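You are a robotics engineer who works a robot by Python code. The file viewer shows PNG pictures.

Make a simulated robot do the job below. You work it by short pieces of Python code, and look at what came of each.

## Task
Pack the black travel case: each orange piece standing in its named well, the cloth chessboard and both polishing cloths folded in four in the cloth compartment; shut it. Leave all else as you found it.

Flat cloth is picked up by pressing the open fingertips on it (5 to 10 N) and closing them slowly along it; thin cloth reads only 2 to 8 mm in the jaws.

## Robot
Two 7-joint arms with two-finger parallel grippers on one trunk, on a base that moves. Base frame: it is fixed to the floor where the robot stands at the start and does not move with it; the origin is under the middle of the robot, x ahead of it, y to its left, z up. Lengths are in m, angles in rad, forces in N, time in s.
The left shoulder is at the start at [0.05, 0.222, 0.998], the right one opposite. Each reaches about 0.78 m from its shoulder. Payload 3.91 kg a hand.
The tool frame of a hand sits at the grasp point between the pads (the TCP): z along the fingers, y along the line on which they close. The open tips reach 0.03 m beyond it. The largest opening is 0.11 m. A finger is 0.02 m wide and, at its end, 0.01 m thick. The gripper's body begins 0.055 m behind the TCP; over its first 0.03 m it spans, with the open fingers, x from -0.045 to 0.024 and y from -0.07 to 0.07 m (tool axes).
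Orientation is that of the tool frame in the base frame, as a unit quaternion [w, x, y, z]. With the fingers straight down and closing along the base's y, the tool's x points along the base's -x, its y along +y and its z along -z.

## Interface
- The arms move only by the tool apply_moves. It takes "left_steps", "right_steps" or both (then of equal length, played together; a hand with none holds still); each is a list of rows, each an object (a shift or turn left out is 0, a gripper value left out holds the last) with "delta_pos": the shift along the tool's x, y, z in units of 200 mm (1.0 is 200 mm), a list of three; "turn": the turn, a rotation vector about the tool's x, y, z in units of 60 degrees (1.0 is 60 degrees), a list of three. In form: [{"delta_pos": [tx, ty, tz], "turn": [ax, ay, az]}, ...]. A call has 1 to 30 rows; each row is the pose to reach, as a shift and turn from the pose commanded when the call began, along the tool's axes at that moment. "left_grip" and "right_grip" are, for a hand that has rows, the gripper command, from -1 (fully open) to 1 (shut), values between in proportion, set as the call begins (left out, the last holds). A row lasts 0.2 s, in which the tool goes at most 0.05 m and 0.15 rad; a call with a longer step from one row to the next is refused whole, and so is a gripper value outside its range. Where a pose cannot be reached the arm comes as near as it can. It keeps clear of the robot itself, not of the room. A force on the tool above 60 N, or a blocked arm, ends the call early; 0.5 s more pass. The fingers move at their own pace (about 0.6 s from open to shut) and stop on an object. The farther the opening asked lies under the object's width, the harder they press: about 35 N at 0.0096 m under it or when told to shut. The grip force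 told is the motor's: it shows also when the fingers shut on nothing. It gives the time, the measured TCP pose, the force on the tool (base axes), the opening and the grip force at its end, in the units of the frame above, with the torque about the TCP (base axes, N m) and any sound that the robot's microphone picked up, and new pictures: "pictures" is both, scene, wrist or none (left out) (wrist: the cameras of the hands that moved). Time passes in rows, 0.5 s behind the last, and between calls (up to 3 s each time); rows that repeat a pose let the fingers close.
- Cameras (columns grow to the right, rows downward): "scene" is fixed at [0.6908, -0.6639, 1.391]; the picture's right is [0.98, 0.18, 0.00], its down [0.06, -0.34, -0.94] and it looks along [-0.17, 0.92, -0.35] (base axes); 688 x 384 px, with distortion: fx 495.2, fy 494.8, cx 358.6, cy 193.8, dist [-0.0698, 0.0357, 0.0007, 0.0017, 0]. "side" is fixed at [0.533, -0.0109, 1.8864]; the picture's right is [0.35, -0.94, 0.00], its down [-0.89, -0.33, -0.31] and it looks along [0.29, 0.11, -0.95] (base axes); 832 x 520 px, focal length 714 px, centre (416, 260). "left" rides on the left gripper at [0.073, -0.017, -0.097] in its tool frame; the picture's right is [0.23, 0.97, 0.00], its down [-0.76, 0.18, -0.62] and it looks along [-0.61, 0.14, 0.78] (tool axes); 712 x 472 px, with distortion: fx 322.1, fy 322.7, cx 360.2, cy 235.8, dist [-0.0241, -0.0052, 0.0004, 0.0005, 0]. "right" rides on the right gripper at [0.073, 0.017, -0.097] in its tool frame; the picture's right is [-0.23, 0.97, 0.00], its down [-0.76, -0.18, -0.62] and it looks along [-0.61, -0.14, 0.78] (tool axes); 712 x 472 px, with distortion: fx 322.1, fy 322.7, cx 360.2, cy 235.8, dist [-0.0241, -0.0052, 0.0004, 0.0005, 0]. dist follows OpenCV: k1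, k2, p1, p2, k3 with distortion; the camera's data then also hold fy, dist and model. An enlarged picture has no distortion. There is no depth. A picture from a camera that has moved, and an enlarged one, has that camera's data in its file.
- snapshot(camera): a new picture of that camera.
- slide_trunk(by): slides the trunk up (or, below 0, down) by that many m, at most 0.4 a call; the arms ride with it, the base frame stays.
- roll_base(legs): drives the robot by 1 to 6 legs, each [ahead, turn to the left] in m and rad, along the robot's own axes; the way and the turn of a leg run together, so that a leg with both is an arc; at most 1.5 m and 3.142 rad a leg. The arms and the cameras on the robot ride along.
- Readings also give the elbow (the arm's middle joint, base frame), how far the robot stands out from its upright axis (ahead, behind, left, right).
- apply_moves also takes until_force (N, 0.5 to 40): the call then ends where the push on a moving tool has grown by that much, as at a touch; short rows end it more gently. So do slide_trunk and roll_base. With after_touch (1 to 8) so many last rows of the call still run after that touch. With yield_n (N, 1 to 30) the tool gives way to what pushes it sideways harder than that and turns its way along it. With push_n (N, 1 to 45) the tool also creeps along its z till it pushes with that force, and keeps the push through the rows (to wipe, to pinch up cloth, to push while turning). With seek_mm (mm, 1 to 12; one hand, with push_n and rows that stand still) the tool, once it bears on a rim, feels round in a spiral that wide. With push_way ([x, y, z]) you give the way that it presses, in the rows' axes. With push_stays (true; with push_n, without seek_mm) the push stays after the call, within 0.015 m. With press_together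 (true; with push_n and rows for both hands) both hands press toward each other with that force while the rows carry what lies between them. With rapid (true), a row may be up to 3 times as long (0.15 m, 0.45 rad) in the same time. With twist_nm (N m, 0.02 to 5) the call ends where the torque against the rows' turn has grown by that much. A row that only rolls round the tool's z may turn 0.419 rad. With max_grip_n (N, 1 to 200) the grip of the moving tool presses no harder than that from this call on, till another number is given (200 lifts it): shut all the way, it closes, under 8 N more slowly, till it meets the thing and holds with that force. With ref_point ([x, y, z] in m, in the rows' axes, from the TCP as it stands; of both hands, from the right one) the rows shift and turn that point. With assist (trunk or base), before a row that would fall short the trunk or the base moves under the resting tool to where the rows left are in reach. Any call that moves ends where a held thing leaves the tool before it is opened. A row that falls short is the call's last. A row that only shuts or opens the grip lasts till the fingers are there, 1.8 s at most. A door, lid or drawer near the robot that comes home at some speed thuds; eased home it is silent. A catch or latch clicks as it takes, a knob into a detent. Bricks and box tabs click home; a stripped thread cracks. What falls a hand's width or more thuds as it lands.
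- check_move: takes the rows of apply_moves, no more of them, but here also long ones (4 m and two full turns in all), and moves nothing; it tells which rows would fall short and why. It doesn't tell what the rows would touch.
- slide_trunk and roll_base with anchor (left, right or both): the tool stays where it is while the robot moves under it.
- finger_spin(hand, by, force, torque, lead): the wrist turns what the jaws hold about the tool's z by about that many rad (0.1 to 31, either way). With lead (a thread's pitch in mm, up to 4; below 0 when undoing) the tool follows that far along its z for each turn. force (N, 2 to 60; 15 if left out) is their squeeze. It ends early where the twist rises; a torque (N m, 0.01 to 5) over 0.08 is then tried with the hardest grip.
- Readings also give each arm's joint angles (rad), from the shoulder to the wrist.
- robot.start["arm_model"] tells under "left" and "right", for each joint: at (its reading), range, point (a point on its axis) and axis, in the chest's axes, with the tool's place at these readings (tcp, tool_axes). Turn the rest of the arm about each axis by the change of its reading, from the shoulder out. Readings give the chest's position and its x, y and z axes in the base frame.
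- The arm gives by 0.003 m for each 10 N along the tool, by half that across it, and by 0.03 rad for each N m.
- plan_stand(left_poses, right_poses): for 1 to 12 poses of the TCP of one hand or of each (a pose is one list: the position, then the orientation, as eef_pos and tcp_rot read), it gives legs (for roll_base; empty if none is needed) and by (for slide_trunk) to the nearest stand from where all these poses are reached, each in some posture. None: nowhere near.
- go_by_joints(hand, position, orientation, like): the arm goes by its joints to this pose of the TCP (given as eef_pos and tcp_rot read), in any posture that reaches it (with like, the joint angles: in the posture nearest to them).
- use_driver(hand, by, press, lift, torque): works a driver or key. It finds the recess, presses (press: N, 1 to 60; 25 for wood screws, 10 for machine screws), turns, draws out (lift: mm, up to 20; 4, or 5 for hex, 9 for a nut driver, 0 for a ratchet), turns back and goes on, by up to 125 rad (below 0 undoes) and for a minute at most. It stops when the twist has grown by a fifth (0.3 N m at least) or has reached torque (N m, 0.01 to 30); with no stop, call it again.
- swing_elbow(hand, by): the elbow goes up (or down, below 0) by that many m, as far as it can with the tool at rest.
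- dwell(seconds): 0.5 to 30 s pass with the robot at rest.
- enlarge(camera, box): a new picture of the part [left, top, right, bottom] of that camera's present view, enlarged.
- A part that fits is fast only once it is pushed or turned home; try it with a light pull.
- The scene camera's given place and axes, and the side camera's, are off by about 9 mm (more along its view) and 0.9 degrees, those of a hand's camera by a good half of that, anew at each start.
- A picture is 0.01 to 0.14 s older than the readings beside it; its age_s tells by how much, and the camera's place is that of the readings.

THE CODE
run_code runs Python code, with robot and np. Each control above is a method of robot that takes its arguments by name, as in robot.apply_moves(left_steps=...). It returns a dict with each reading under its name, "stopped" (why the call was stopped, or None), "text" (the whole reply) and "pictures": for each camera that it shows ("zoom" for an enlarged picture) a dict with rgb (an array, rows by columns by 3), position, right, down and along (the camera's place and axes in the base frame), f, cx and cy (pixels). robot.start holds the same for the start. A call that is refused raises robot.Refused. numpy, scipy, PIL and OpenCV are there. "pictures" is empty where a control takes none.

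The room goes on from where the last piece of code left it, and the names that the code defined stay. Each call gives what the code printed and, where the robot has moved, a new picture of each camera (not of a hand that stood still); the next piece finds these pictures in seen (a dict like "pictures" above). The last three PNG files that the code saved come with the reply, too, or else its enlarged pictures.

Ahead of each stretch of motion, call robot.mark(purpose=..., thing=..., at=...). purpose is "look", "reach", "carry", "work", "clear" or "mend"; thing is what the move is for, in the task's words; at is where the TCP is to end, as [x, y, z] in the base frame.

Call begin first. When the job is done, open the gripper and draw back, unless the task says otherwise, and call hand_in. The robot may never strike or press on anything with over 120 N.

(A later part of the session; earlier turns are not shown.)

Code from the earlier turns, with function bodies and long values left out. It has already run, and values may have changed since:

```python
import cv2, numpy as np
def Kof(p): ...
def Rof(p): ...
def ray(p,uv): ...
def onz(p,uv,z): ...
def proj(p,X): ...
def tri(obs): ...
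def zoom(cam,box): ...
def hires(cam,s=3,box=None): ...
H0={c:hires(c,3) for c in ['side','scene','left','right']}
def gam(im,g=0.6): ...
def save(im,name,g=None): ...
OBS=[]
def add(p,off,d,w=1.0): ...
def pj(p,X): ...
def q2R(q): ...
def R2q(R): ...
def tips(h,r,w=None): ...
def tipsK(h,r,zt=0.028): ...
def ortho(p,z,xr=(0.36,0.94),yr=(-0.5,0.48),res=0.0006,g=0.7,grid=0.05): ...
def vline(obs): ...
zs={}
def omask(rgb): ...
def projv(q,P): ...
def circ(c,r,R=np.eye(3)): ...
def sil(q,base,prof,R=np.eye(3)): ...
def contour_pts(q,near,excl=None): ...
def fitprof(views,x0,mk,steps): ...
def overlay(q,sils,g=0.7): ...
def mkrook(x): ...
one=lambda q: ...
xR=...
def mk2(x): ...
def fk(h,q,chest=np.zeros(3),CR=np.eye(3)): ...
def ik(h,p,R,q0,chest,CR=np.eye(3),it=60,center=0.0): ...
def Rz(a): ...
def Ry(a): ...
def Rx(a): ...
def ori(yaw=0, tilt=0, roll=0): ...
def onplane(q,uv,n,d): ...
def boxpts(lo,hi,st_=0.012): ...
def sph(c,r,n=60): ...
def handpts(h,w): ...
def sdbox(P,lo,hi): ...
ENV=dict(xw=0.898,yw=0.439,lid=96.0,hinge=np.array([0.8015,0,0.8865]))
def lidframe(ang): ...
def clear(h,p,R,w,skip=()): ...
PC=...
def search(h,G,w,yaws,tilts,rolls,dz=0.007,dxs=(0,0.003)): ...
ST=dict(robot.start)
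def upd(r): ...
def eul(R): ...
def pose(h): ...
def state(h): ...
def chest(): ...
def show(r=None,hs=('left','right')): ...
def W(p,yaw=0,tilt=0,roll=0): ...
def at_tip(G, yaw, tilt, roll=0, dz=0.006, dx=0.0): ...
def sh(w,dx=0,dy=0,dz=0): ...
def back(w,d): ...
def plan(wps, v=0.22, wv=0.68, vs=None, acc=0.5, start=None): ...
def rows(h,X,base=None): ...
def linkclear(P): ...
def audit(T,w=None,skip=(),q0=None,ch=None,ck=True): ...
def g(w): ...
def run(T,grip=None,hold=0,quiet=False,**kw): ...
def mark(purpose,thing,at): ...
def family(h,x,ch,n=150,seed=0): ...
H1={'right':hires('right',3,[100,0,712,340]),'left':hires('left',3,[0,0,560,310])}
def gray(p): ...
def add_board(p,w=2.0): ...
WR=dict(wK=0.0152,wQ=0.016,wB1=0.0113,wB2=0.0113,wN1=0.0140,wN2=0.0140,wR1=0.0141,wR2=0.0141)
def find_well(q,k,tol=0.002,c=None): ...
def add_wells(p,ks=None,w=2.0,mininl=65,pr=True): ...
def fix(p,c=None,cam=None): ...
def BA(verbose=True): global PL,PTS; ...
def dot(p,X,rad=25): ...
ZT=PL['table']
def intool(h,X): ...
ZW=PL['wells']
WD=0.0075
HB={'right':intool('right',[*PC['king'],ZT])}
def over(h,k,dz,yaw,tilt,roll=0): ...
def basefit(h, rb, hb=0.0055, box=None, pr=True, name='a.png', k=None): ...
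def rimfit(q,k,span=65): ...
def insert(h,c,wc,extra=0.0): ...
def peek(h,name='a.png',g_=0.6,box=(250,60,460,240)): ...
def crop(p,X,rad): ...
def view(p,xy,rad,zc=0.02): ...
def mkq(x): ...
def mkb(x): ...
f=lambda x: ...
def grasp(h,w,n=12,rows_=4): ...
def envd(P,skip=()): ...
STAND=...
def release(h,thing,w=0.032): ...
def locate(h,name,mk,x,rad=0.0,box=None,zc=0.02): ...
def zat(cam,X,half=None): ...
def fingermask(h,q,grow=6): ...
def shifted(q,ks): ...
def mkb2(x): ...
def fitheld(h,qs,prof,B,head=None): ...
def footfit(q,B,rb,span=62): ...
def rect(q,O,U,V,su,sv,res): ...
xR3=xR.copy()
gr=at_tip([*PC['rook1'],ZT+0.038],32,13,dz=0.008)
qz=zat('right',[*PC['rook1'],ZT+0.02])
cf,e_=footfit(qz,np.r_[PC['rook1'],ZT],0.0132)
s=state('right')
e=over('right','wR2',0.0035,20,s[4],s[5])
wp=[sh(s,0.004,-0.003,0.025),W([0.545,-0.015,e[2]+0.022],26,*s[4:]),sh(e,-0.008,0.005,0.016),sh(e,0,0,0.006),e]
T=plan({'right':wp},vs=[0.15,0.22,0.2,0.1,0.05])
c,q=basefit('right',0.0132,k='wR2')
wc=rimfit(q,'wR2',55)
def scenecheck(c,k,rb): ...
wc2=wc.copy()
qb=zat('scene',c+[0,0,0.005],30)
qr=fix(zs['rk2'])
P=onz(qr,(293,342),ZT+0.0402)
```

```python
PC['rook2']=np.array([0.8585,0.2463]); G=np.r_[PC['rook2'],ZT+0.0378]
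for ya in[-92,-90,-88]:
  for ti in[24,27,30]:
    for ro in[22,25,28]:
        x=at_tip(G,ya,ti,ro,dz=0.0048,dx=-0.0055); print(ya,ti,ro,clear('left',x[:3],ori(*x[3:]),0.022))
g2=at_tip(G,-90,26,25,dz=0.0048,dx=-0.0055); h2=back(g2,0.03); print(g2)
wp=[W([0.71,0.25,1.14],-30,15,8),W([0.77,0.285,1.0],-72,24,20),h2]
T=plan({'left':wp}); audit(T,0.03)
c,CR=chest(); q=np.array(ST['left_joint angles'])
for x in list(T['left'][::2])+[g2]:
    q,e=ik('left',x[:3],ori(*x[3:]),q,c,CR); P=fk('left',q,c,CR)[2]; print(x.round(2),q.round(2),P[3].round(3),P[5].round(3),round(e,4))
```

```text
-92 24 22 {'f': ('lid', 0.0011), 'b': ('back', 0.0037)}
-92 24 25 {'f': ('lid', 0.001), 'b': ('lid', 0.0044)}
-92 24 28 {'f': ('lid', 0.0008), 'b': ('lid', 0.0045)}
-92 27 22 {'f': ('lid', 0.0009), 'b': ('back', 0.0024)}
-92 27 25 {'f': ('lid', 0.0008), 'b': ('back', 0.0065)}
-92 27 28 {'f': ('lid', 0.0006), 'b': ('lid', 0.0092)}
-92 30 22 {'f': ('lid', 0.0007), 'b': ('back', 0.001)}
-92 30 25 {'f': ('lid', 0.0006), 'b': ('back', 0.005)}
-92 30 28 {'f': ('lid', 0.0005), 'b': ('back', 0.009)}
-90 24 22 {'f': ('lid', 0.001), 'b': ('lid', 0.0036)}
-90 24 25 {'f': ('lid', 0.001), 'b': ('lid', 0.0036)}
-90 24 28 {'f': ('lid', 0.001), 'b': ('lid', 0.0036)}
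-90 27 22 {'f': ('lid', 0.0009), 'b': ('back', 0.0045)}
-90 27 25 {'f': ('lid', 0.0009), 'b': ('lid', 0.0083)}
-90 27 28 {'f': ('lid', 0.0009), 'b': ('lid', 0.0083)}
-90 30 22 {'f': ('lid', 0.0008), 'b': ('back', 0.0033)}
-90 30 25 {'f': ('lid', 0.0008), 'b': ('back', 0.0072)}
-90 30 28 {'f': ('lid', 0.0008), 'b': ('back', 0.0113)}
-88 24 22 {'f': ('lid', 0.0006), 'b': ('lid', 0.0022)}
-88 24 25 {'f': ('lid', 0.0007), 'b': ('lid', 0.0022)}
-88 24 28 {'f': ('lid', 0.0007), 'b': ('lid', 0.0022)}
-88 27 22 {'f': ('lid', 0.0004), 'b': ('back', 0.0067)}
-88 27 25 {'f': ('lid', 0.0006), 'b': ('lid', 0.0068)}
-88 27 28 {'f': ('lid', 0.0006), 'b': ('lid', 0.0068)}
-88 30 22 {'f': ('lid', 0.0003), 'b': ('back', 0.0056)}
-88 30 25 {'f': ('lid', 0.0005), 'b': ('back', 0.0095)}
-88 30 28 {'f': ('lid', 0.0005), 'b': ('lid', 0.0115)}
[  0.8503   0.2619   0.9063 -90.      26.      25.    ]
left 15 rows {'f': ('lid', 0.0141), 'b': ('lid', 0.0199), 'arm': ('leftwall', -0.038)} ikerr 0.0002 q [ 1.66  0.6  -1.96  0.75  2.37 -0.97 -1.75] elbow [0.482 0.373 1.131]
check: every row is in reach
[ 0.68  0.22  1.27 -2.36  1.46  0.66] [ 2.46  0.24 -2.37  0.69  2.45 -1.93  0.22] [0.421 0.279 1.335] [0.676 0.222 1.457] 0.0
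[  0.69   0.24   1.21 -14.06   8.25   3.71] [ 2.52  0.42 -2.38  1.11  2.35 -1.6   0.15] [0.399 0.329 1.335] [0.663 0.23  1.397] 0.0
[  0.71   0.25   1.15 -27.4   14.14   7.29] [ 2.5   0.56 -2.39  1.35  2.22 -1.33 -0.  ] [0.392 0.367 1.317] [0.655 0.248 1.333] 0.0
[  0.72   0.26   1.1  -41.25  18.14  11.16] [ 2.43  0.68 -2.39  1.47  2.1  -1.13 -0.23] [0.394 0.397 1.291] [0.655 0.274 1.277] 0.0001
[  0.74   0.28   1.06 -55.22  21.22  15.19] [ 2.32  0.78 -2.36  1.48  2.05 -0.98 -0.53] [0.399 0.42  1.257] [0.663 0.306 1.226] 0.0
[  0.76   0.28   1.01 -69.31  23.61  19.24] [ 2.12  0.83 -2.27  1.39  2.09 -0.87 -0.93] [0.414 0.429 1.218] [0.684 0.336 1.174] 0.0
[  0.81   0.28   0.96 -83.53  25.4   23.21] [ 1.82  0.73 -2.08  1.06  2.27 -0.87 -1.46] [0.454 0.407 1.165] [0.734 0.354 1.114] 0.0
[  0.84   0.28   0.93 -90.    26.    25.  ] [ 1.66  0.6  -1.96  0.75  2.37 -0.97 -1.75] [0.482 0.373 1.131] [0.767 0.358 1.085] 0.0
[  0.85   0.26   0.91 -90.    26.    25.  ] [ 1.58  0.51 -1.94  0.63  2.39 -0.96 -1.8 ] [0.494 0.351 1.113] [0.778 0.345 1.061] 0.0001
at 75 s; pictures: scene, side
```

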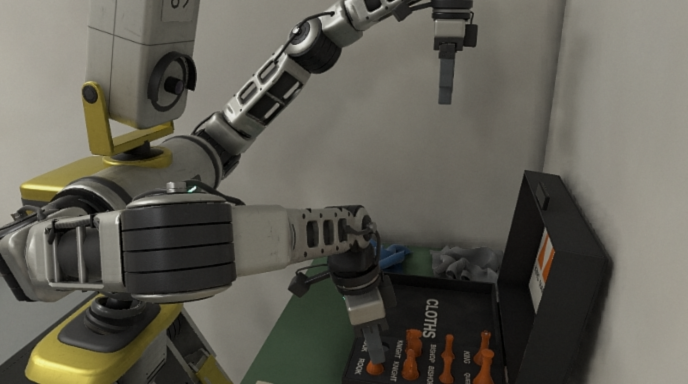

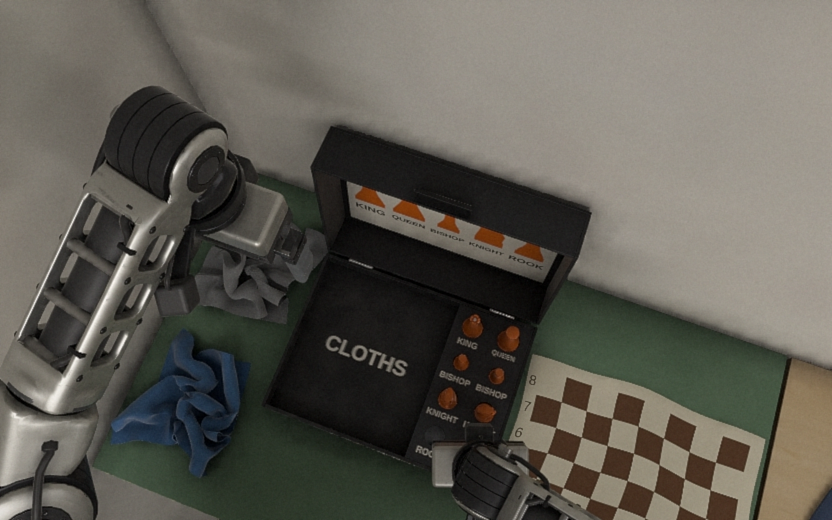

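```python
def linkclear(P):
    X=np.vstack([np.linspace(P[1],P[3],8),np.linspace(P[3],P[5],8)]); rad=np.array([.06,.055,.05,.05,.05,.055,.06,.07,.07,.06,.05,.045,.045,.045,.045,.045])
    D=envd(X); D={k:v-rad for k,v in D.items()}; k=min(D,key=lambda k:D[k].min()); return k,round(float(D[k].min()),3)
def trace(h,X,step=2,q=None,ch=None):
    c,CR=chest() if ch is None else ch; q=np.array(ST[h+'_joint angles'] if q is None else q)
    for i,x in enumerate(X):
        q,e=ik(h,x[:3],ori(*x[3:]),q,c,CR); P=fk(h,q,c,CR)[2]
        if i%step==0 or i==len(X)-1: print(x.round(2),q.round(2),'el',P[3].round(3),round(e,4),linkclear(P),clear(h,x[:3],ori(*x[3:]),0.03)['b'])
    return q
g2=at_tip(G,-90,27,25,dz=0.0048,dx=-0.0055); h2=back(g2,0.03)
wpL=[W([0.765,0.285,1.19],-35,8,8),W([0.835,0.282,1.06],-80,22,21),h2]
T=plan({'left':wpL}); trace('left',list(T['left'])+[g2]); audit(T,0.03)
q0_=fix(H0['right']); print('legs',onz(q0_,(370+400,50+100),0),onz(q0_,(465+400,135+100),0))
```

```text
[ 0.69  0.23  1.27 -2.54  0.56  0.58] [ 2.41  0.2  -2.37  0.55  2.45 -2.    0.16] el [0.433 0.267 1.327] 0.0 ('leftwall', 0.104) ('leftwall', 0.1497)
[  0.72   0.26   1.24 -15.35   3.25   3.32] [ 2.34  0.24 -2.38  0.53  2.36 -1.89 -0.14] el [0.446 0.278 1.31 ] 0.0 ('leftwall', 0.093) ('leftwall', 0.1166)
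[  0.75   0.28   1.21 -29.36   6.56   6.6 ] [ 2.28  0.3  -2.37  0.59  2.31 -1.72 -0.4 ] el [0.453 0.296 1.295] 0.0 ('leftwall', 0.075) ('leftwall', 0.0944)
[  0.78   0.28   1.17 -43.03  10.16  10.08] [ 2.25  0.37 -2.34  0.7   2.27 -1.53 -0.61] el [0.455 0.315 1.283] 0.0 ('leftwall', 0.056) ('back', 0.0744)
[  0.8    0.28   1.14 -56.34  13.99  13.73] [ 2.19  0.43 -2.29  0.75  2.26 -1.37 -0.84] el [0.46  0.331 1.266] 0.0 ('leftwall', 0.04) ('back', 0.0519)
[  0.82   0.28   1.11 -69.26  18.05  17.51] [ 2.09  0.49 -2.21  0.76  2.28 -1.25 -1.12] el [0.467 0.346 1.241] 0.0001 ('leftwall', 0.025) ('back', 0.0353)
[  0.84   0.28   1.05 -81.46  22.64  21.53] [ 1.94  0.56 -2.11  0.77  2.34 -1.13 -1.44] el [0.473 0.364 1.203] 0.0001 ('leftwall', 0.007) ('lid', 0.0213)
[  0.84   0.28   0.97 -88.38  25.95  24.21] [ 1.75  0.6  -2.03  0.77  2.4  -1.01 -1.69] el [0.48  0.373 1.153] 0.0001 ('leftwall', -0.002) ('back', 0.0211)
[  0.84   0.28   0.93 -90.    27.    25.  ] [ 1.66  0.59 -1.99  0.73  2.43 -0.97 -1.79] el [0.483 0.371 1.132] 0.0001 ('leftwall', -0.0) ('back', 0.0199)
[  0.85   0.26   0.91 -90.    27.    25.  ] [ 1.59  0.51 -1.97  0.61  2.45 -0.97 -1.83] el [0.495 0.349 1.113] 0.0001 ('leftwall', 0.022) ('lid', 0.0083)
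left 17 rows {'f': ('lid', 0.0145), 'b': ('back', 0.0199), 'arm': ('leftwall', -0.002)} ikerr 0.0001 q [ 1.66  0.59 -1.99  0.73  2.43 -0.97 -1.79] elbow [0.483 0.371 1.132]
check: every row is in reach
legs [ 0.3435 -0.487   0.    ] [ 0.4499 -0.4165  0.    ]
at 75 s; pictures: scene, side
```

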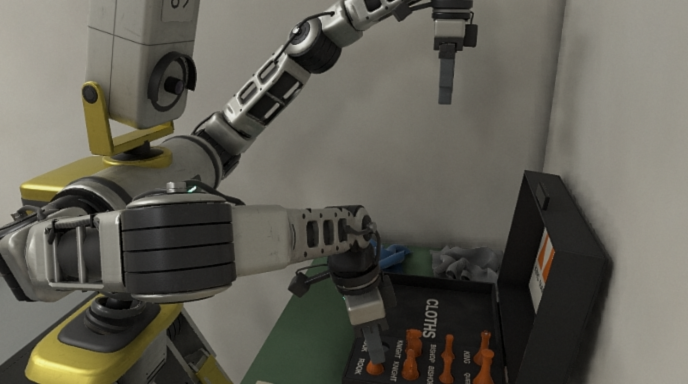

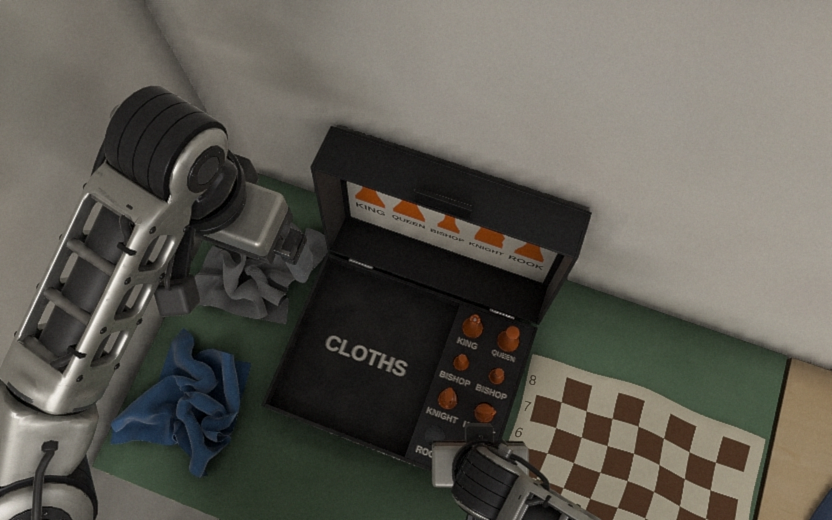

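```python
s=state('right'); wp=[back(s,0.035),W([0.54,-0.15,1.02],45,10),W([0.43,-0.31,1.07],85,0)]
T=plan({'right':wp},vs=[0.12,0.22,0.22]); audit(T,0.03,skip=('rook1',))
release('right','orange rook',0.03)
mark('clear','orange rook',wp[-1]); r=run(T); print(r['stands out'])
```

```text
right 12 rows {'f': ('kn2', 0.032), 'b': ('kn2', 0.0886), 'arm': ('rook1', 0.174)} ikerr 0.0 q [ 2.36  1.47 -1.76  2.34  2.06 -1.93 -0.53] elbow [ 0.261 -0.517  1.15 ]
check: every row is in reach
opened 0.0301
stopped: None t 78.4 []
right [ 0.4294 -0.3104  1.0699] ytr [84.9  0.2  0. ] w 0.0301 gf 0.0 F [-2.0, 0.6, 1.9] elbow [0.261, -0.517, 1.148] q [2.288, 1.475, -1.689, 2.342, 2.058, -1.934, -0.529]
[0.55, 0.29, 0.34, 0.58]
at 78 s; pictures: scene, right, side
```

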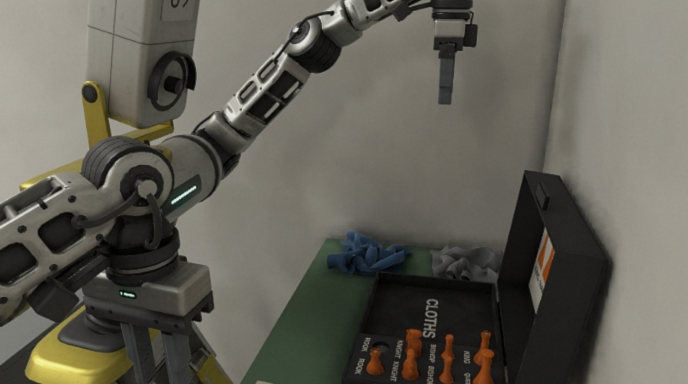

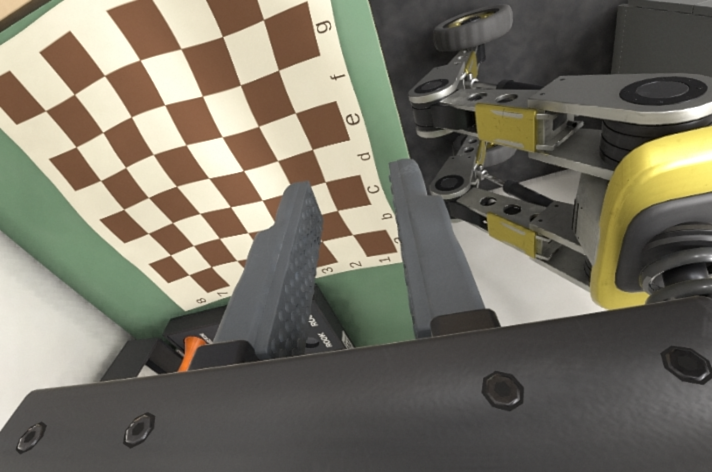

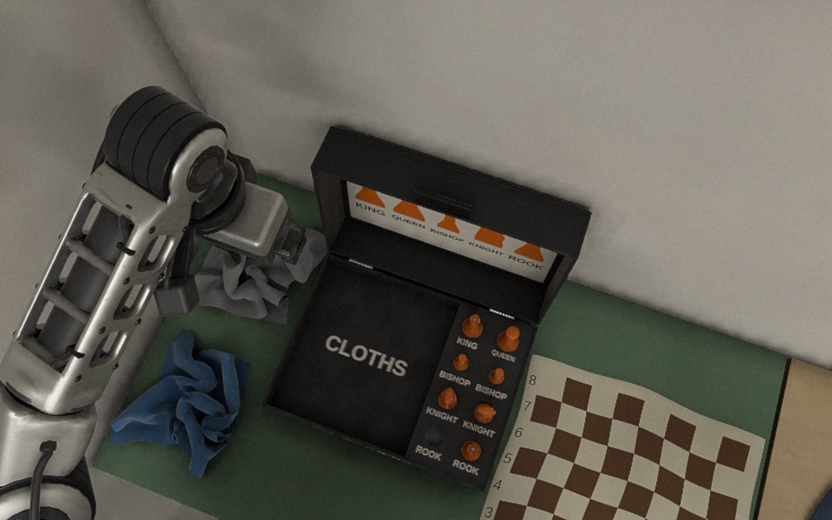

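```python
sp=seen['right']; sp['cam']='right'; q=fix(sp)
print('wheel hub',onz(q,(473,22),0.12),'front',onz(q,(434,38),0.12),'rear',onz(q,(513,18),0.12),'left wheel',onz(q,(495,152),0.1))
for z_ in(0.45,0.55,0.65): print('knee',z_,onz(q,(410,95),z_),onz(q,(430,187),z_))
for z_ in(0,0.3,0.5,0.7): print('box',z_,onz(q,(620,5),z_),onz(q,(612,72),z_))
z=zoom('right',[400,0,712,210]); save(z['rgb'],'a.png',0.6)
z=zoom('scene',[0,270,220,384]); save(z['rgb'],'b.png',0.5)
H5=hires('right',3,[0,0,420,320]); print(add_board(H5)); BA()
```

```text
wheel hub [ 0.1403 -0.1984  0.12  ] front [ 0.2485 -0.1938  0.12  ] rear [ 0.0355 -0.1744  0.12  ] left wheel [0.1087 0.2172 0.1   ]
knee 0.45 [ 0.3663 -0.1642  0.45  ] [0.3695 0.0648 0.45  ]
knee 0.55 [ 0.3721 -0.1938  0.55  ] [0.3748 0.0027 0.55  ]
knee 0.65 [ 0.3779 -0.2233  0.65  ] [ 0.3802 -0.0593  0.65  ]
box 0 [-0.3208 -0.0902  0.    ] [-0.3175  0.1054  0.    ]
box 0.3 [-0.1315 -0.1635  0.3   ] [-0.1291 -0.0187  0.3   ]
box 0.5 [-0.0053 -0.2123  0.5   ] [-0.0035 -0.1015  0.5   ]
box 0.7 [ 0.1209 -0.2612  0.7   ] [ 0.1222 -0.1843  0.7   ]
40
rms(norm) 0.3 {'rim': 0.8821, 'table': 0.8507, 'wells': 0.8809}
scene [-0.25 -0.53 -0.71] [ 6.2 -4.8  3.4]; side [ 0.12 -0.52  0.19] [ 1.2  1.7 -6.9]; left [0.35 0.27 0.04] [ 1.9 -1.6 11.3]; right [0.38 0.05 0.35] [ 1.4 -1.7 16.3]; 
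out [('side', 'cFL', [-3.3, -1.2])]
pert [(0.04, 0.4), (0.01, 0.1), (0.01, 0.1), (0.02, 0.2), (0.03, 0.2), (0.02, 0.5)]
at 78 s; pictures: a.png, b.png
```

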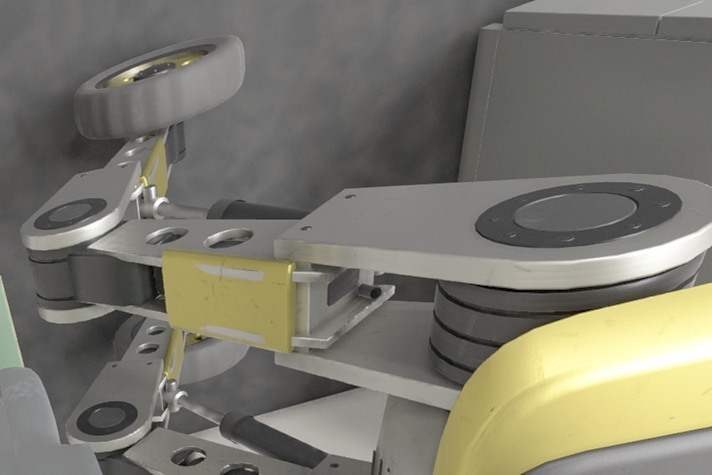

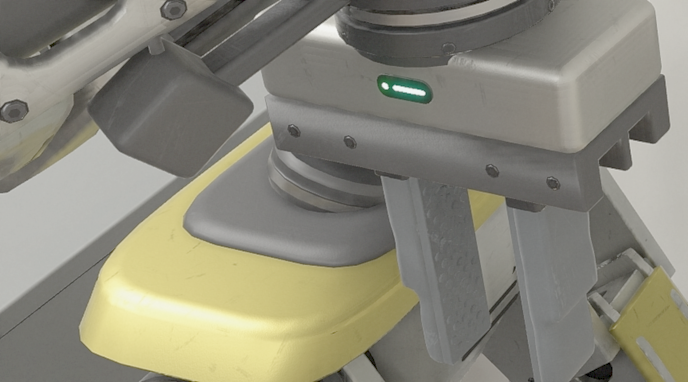

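```python
def basepose():
    c,CR=chest(); return np.array([c[0],c[1],np.arctan2(CR[1,0],CR[0,0])])
def integ(b,legs):
    b=np.array(b,float)
    for a,t in legs:
        ch_=a*(np.sinc(t/2/np.pi)); b[:2]+=ch_*np.array([np.cos(b[2]+t/2),np.sin(b[2]+t/2)]); b[2]+=t
    return b
legs=[[-0.13,0.2],[0,-1.25],[0.16,0.72]]; b=integ(basepose(),legs); print(b)
ZT=PL['table']; ZW=PL['wells']
mark('reach','orange rook',[0.715,-0.06,1.278])
r=upd(robot.roll_base(legs=legs)); show(r); print(basepose(),r['stands out'])
```

```text
[ 0.1657 -0.1129 -0.3334]
stopped: None t 84.9 []
left [ 0.7148 -0.0532  1.2787] ytr [-17.9   0.1   0.1] w 0.11 gf 0.0 F [-0.8, 0.8, 1.4] elbow [0.49, 0.066, 1.331] q [2.428, 0.201, -2.365, 0.569, 2.461, -2.012, 0.223]
right [ 0.3147 -0.483   1.0702] ytr [66.9  0.   0.3] w 0.0301 gf 0.1 F [-1.4, 0.7, 1.0] elbow [0.092, -0.629, 1.149] q [2.283, 1.468, -1.686, 2.339, 2.059, -1.936, -0.524]
[ 0.1663 -0.1102 -0.3144] [0.55, 0.29, 0.34, 0.58]
at 85 s; pictures: scene, right, left, side
```

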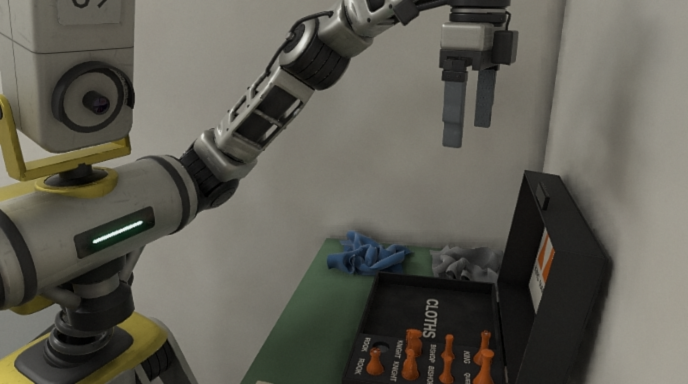

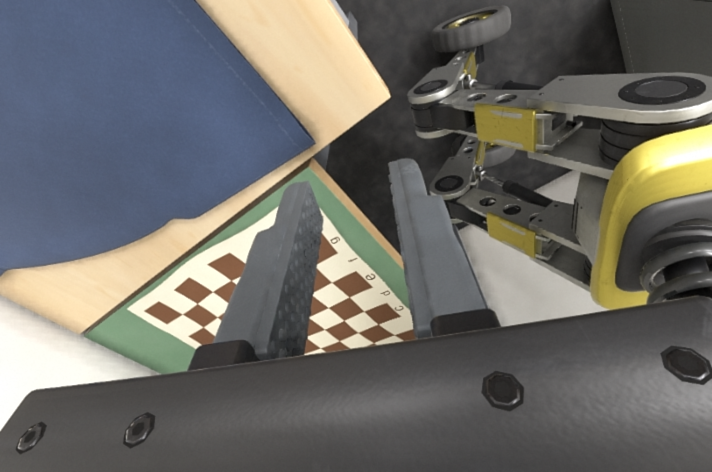

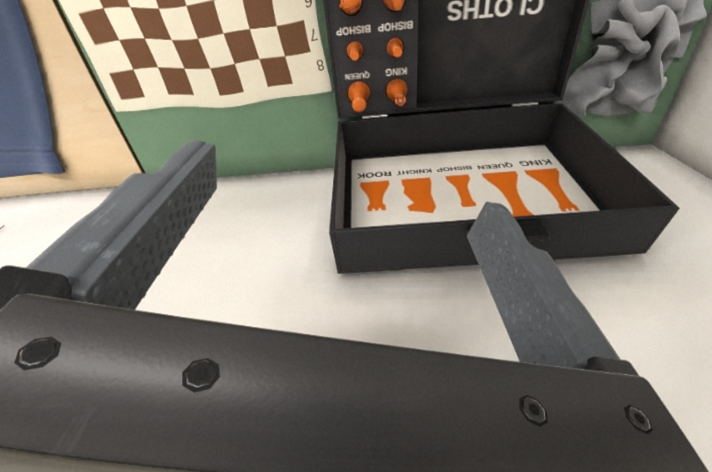

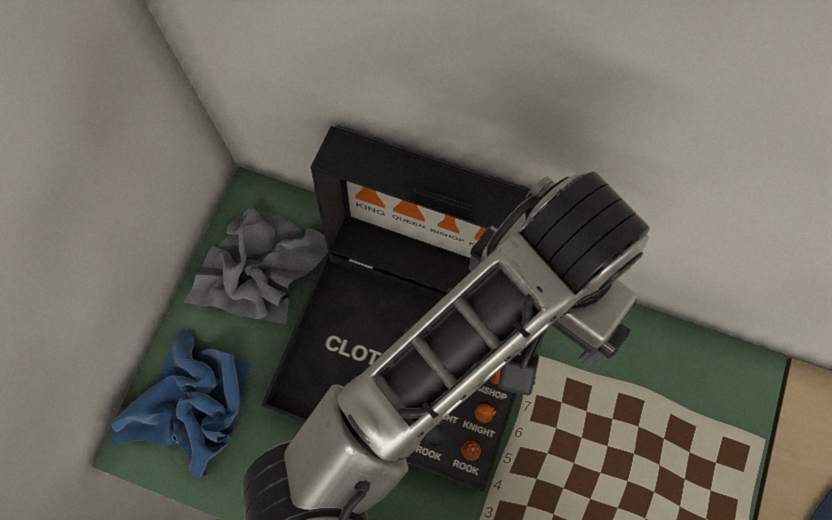

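```python
H6=hires('left',3,[40,0,712,290]); print(add_board(H6))
q=fix(H6)
def snapfeat(p,k,win=5,w=1.0):
    u=projv(fix(p),PTS[k]); u2=cv2.cornerSubPix(gray(p),np.float32([[u]]),(win,win),(-1,-1),(3,40,0.01)).ravel(); print(k,(u2-u).round(1),end='; '); OBS.append((p,k,u2.astype(float),w))
for k in['b8a','b8b','h8a','h8b','h8','a7a']: snapfeat(H6,k,6)
BA(); ZT=PL['table']; ZW=PL['wells']
HS=hires('side',5,[80,180,350,500])
save(ortho(HS,ZT+0.002,xr=(0.40,0.90),yr=(0.2,0.46),res=0.0004,g=0.55),'a.png')
P=onz(fix(zs['rk2']),(293,342),ZT+0.0402); print(P); PC['rook2']=P[:2]
G=np.r_[PC['rook2'],ZT+0.0378]; g2=at_tip(G,-90,27,25,dz=0.0048,dx=-0.0055); h2=back(g2,0.03)
wpL=[W([0.72,0.15,1.22],-35,8,5),W([0.79,0.283,1.12],-68,18,16),W([0.832,0.283,1.01],-86,25,23),h2]
T=plan({'left':wpL}); trace('left',list(T['left'])+[g2]); audit(T,0.03)
```

```text
14
b8a [-0.8  1.9]; b8b [-1.   0.1]; h8a [-1.1 -1. ]; h8b [-1.4 -0.8]; h8 [-2.6 -0.4]; a7a [-0.5  1.9]; rms(norm) 0.3 {'rim': 0.882, 'table': 0.8506, 'wells': 0.8808}
scene [-0.24 -0.54 -0.71] [ 6.4 -4.7  3.2]; side [ 0.13 -0.52  0.2 ] [ 1.3  1.9 -7.1]; left [0.37 0.3  0.01] [ 1.9 -1.5 11.2]; right [0.38 0.04 0.36] [ 1.4 -1.8 16.4]; 
out [('side', 'cFL', [-3.4, -1.2])]
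pert [(0.04, 0.4), (0.01, 0.0), (0.01, 0.1), (0.02, 0.2), (0.03, 0.2), (0.02, 0.5), (0.03, 0.1)]
[0.8589 0.2476 0.8908]
[  0.71  -0.04   1.28 -18.35   0.44   0.2 ] [ 2.46  0.25 -2.37  0.64  2.45 -1.99  0.22] el [0.487 0.081 1.335] 0.0 ('back', 0.141) ('back', 0.1367)
[  0.72   0.03   1.26 -22.48   2.8    1.26] [ 2.59  0.48 -2.42  0.93  2.36 -1.87  0.13] el [0.469 0.156 1.34 ] 0.0001 ('back', 0.149) ('back', 0.1383)
[  0.72   0.12   1.23 -30.57   6.24   3.67] [ 2.7   0.72 -2.47  1.15  2.21 -1.77 -0.07] el [0.448 0.227 1.322] 0.0 ('leftwall', 0.144) ('back', 0.1361)
[  0.73   0.19   1.2  -41.96  10.32   7.17] [ 2.78  0.94 -2.52  1.24  2.04 -1.68 -0.37] el [0.432 0.284 1.284] 0.0 ('leftwall', 0.087) ('back', 0.1233)
[  0.76   0.26   1.16 -55.52  14.18  11.65] [ 2.73  1.09 -2.52  1.15  1.95 -1.57 -0.79] el [0.433 0.308 1.248] 0.0001 ('leftwall', 0.063) ('back', 0.0934)
[  0.79   0.28   1.12 -68.68  18.24  16.25] [ 2.59  1.16 -2.47  1.04  2.01 -1.42 -1.18] el [0.443 0.316 1.219] 0.0001 ('leftwall', 0.055) ('leftwall', 0.0476)
[  0.82   0.28   1.05 -81.12  22.94  20.96] [ 2.32  1.19 -2.39  0.92  2.22 -1.25 -1.59] el [0.462 0.313 1.191] 0.0 ('leftwall', 0.049) ('lid', 0.0265)
[  0.84   0.28   0.97 -88.81  26.31  24.31] [ 1.96  1.17 -2.29  0.78  2.5  -1.14 -1.97] el [0.486 0.301 1.155] 0.0002 ('leftwall', 0.032) ('leftwall', 0.0174)
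[  0.84   0.28   0.93 -90.    27.    25.  ] [ 1.82  1.15 -2.25  0.74  2.6  -1.09 -2.07] el [0.493 0.296 1.139] 0.0002 ('leftwall', 0.033) ('leftwall', 0.0194)
[  0.85   0.26   0.91 -90.    27.    25.  ] [ 1.71  1.09 -2.23  0.68  2.67 -1.05 -2.11] el [0.507 0.282 1.127] 0.0001 ('leftwall', 0.046) ('back', 0.0083)
left 17 rows {'f': ('lid', 0.0158), 'b': ('leftwall', 0.0174), 'arm': ('leftwall', 0.032)} ikerr 0.0002 q [ 1.82  1.15 -2.25  0.74  2.6  -1.09 -2.07] elbow [0.493 0.296 1.139]
check: every row is in reach
at 85 s; pictures: scene, side, a.png
```

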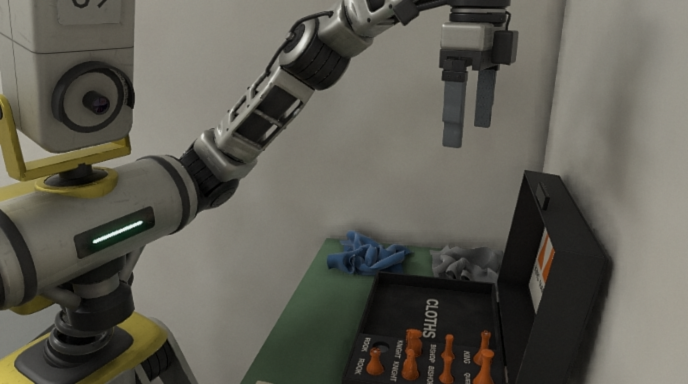

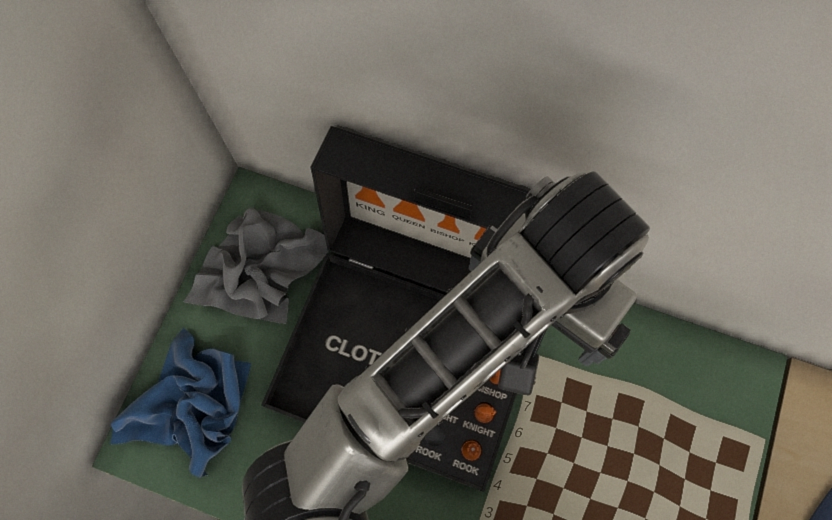

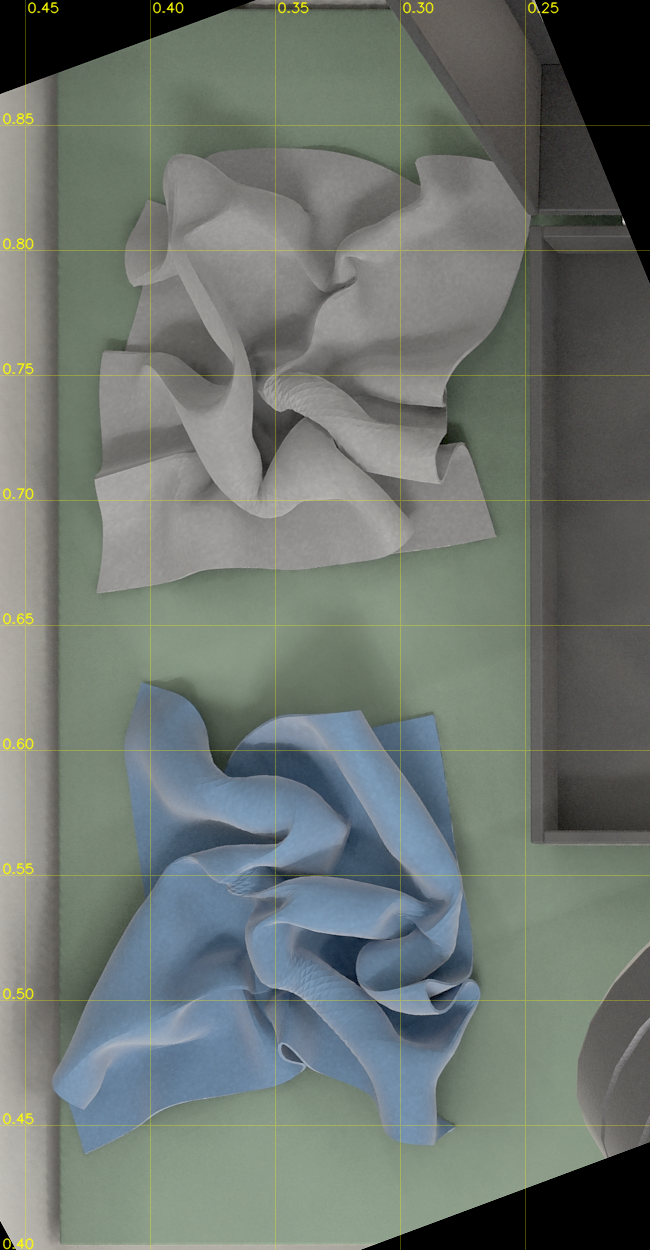

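```python
mark('reach','orange rook',g2); r=run(T,grip={'left':0.026})
xy=locate('left','rook2',mkrook,xR3)
z=zoom('left',[255,70,465,210]); z['cam']='left'; qz=fix(z); im=gam(qz['rgb'],0.5).copy()
u,n=lidframe(96)
for t in np.linspace(0,1,30):
    for X in (ENV['hinge']+[0,0.2392,0]+u*0.001+n*(0.001+0.063*t),ENV['hinge']+[0,0.2392,0]+u*0.06*t+n*0.064):
        cv2.circle(im,tuple(int(a) for a in projv(qz,X)),1,(0,255,0),-1)
save(im,'a.png')
```

```text
stopped: None t 88.7 []
left [0.8399 0.2765 0.9297] ytr [-90.  27.  25.] w 0.026 gf 0.0 F [-1.7, 0.7, 3.6] elbow [0.49, 0.3, 1.127] q [1.709, 1.176, -2.012, 0.744, 2.438, -1.121, -2.021]
rook2 [0.8574 0.2463] shift mm [-1.45 -1.29] 13949
at 89 s; pictures: scene, left, side, b.png, a.png
```

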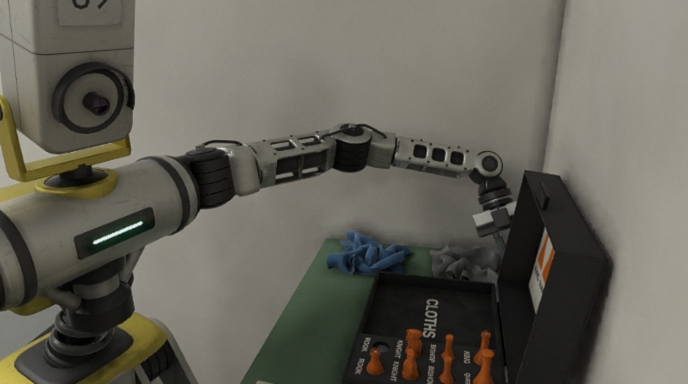

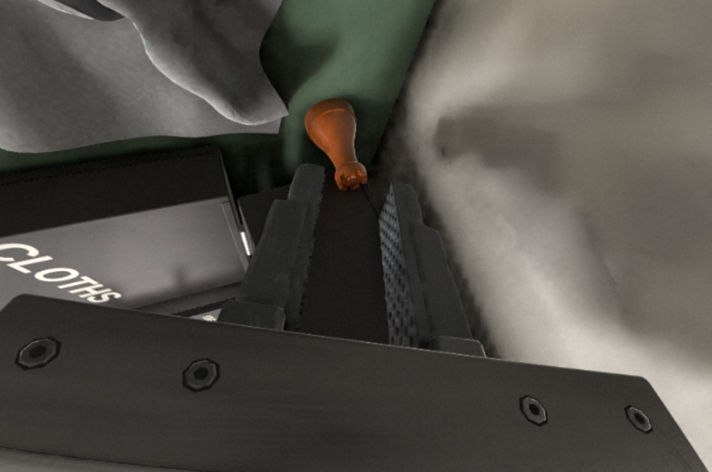

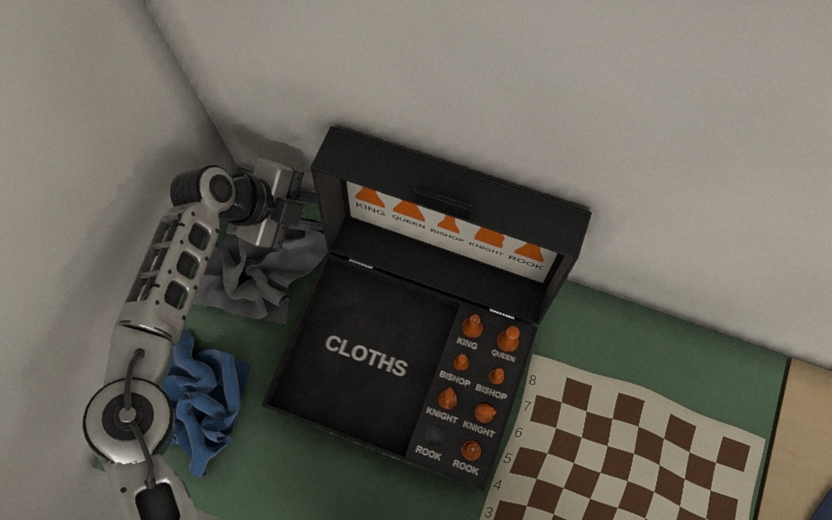

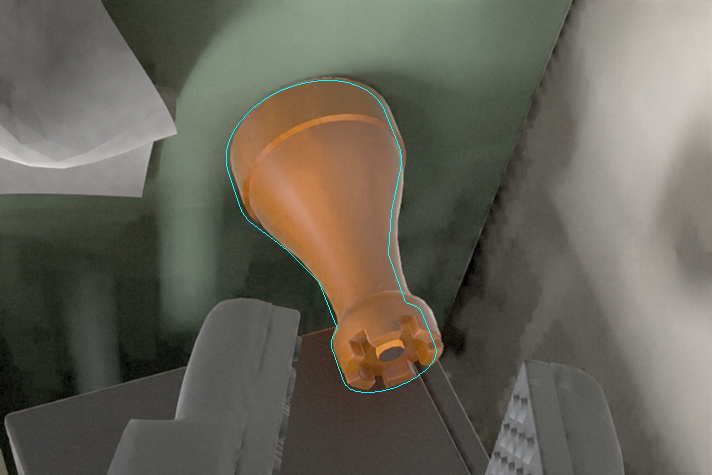

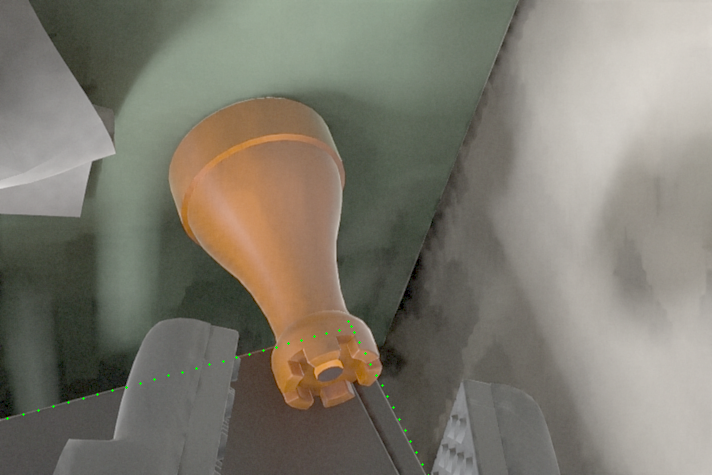

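```python
P=onz(qz,(330,374),ZT+0.0402); cf,e_=footfit(qz,np.r_[xy,ZT],0.0132,45); print(P,cf,e_)
PC['rook2']=(P[:2]+cf[:2])/2; G=np.r_[PC['rook2'],ZT+0.0378]; g2=at_tip(G,-90,27,25,dz=0.0048,dx=-0.0052); print(g2,clear('left',g2[:3],ori(*g2[3:]),0.026))
r=run(plan({'left':[back(g2,0.012),g2]},vs=[0.05,0.02]),until_force=5); print(intool('left',G))
z=zoom('left',[255,90,465,230]); z['cam']='left'; qz=fix(z); save(overlay(qz,[sil(qz,*mkrook(np.r_[PC['rook2'],xR3[2:]]))],0.55),'a.png')
```

```text
[0.8578 0.2475 0.8908] [0.8581 0.2466 0.8506] 0.422034153109518
[  0.8499   0.2627   0.9058 -90.      27.      25.    ] {'f': ('lid', 0.0014), 'b': ('lid', 0.0088)}
stopped: None t 90.4 []
left [0.8497 0.2628 0.9059] ytr [-90.  27.  25.] w 0.026 gf 0.1 F [-3.2, 1.7, 2.6] elbow [0.502, 0.288, 1.116] q [1.618, 1.122, -1.981, 0.696, 2.48, -1.079, -2.046]
[-0.0053  0.0001  0.0244]
at 90 s; pictures: scene, left, side, a.png
```

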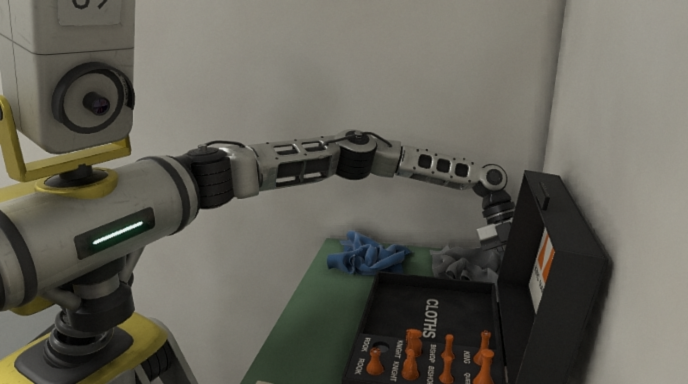

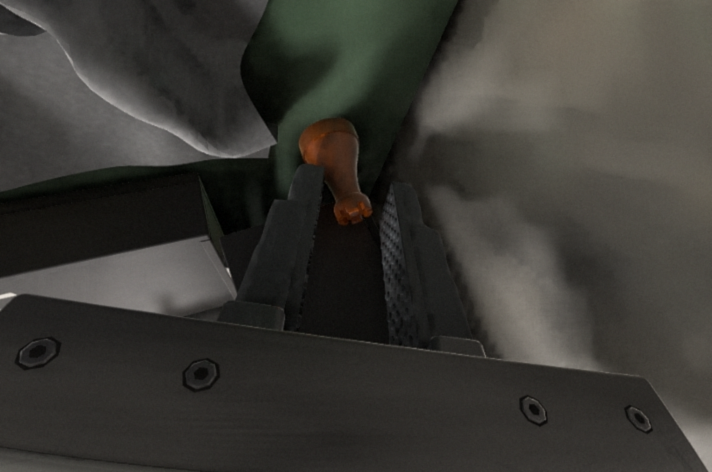

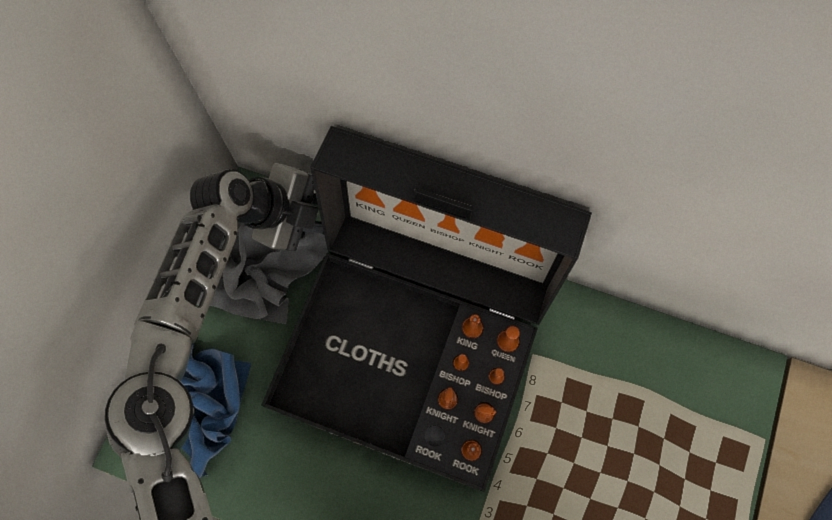

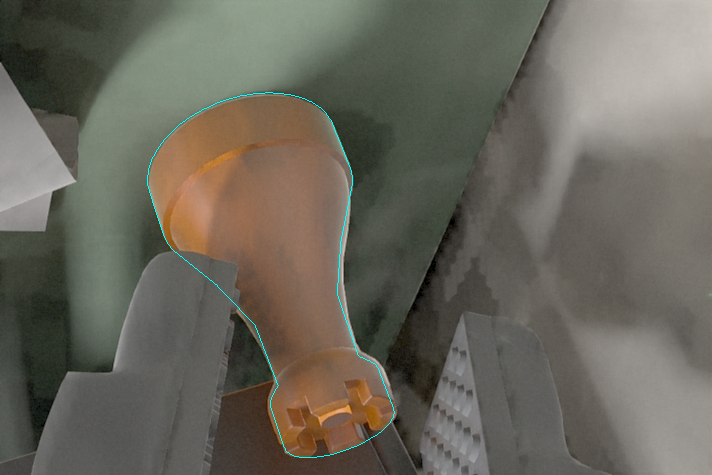

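```python
r=grasp('left',state('left'),n=12)
z=zoom('left',[255,95,465,235]); z['cam']='left'; qz=fix(z); save(overlay(qz,[sil(qz,*mkrook(np.r_[PC['rook2'],xR3[2:]]))],0.55),'a.png')
```

```text
stopped: None t 92.0 []
left [0.8493 0.2631 0.907 ] ytr [-89.9  27.   25. ] w 0.0153 gf 9.6 F [-2.7, 2.0, 4.4] elbow [0.501, 0.289, 1.116] q [1.618, 1.126, -1.979, 0.698, 2.48, -1.079, -2.046]
at 92 s; pictures: scene, left, side, a.png
```

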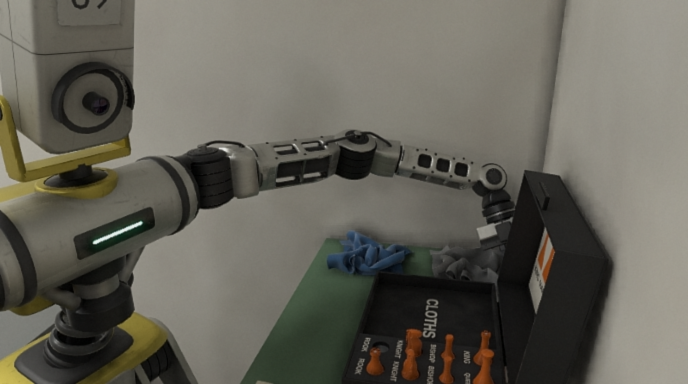

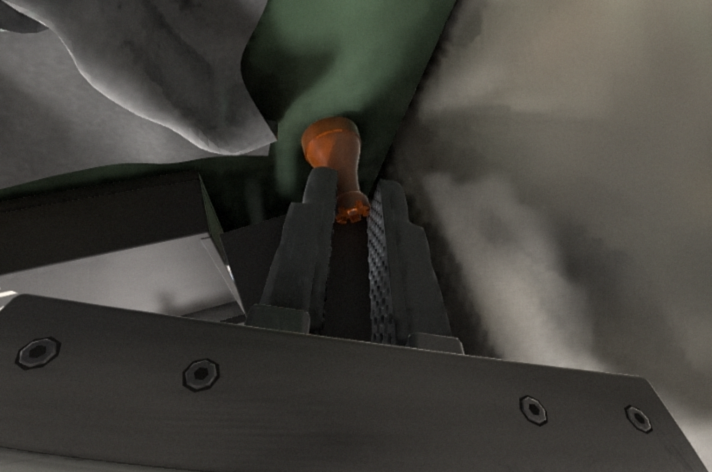

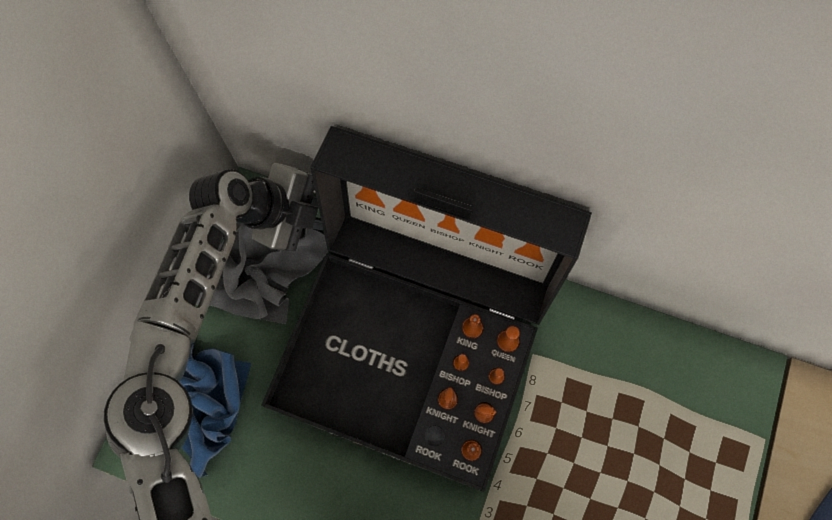

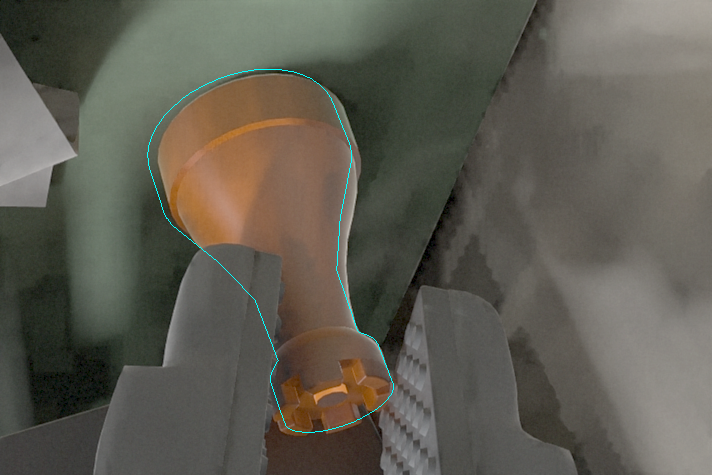

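```python
HB['left']=intool('left',[PC['rook2'][0]+0.0012,PC['rook2'][1],ZT+0.0004]); z0=z
s=state('left'); e=over('left','wR1',-WD,-72,27,23); mark('carry','orange rook',e)
r=run(plan({'left':[sh(s,-0.001,0.006,0.003),sh(s,-0.002,0.018,0.008)]},v=0.04))
z=zoom('left',[255,95,465,235]); z['cam']='left'; save(np.hstack([gam(z0['rgb'],0.55)[:,100:550],gam(z['rgb'],0.55)[:,100:550]]),'a.png')
```

```text
stopped: None t 93.1 []
left [0.8481 0.2809 0.914 ] ytr [-90.   27.1  24.9] w 0.0143 gf 10.2 F [-1.0, -0.3, 0.9] elbow [0.504, 0.285, 1.115] q [1.604, 1.11, -1.957, 0.602, 2.492, -1.15, -2.093]
at 93 s; pictures: scene, left, side, a.png
```

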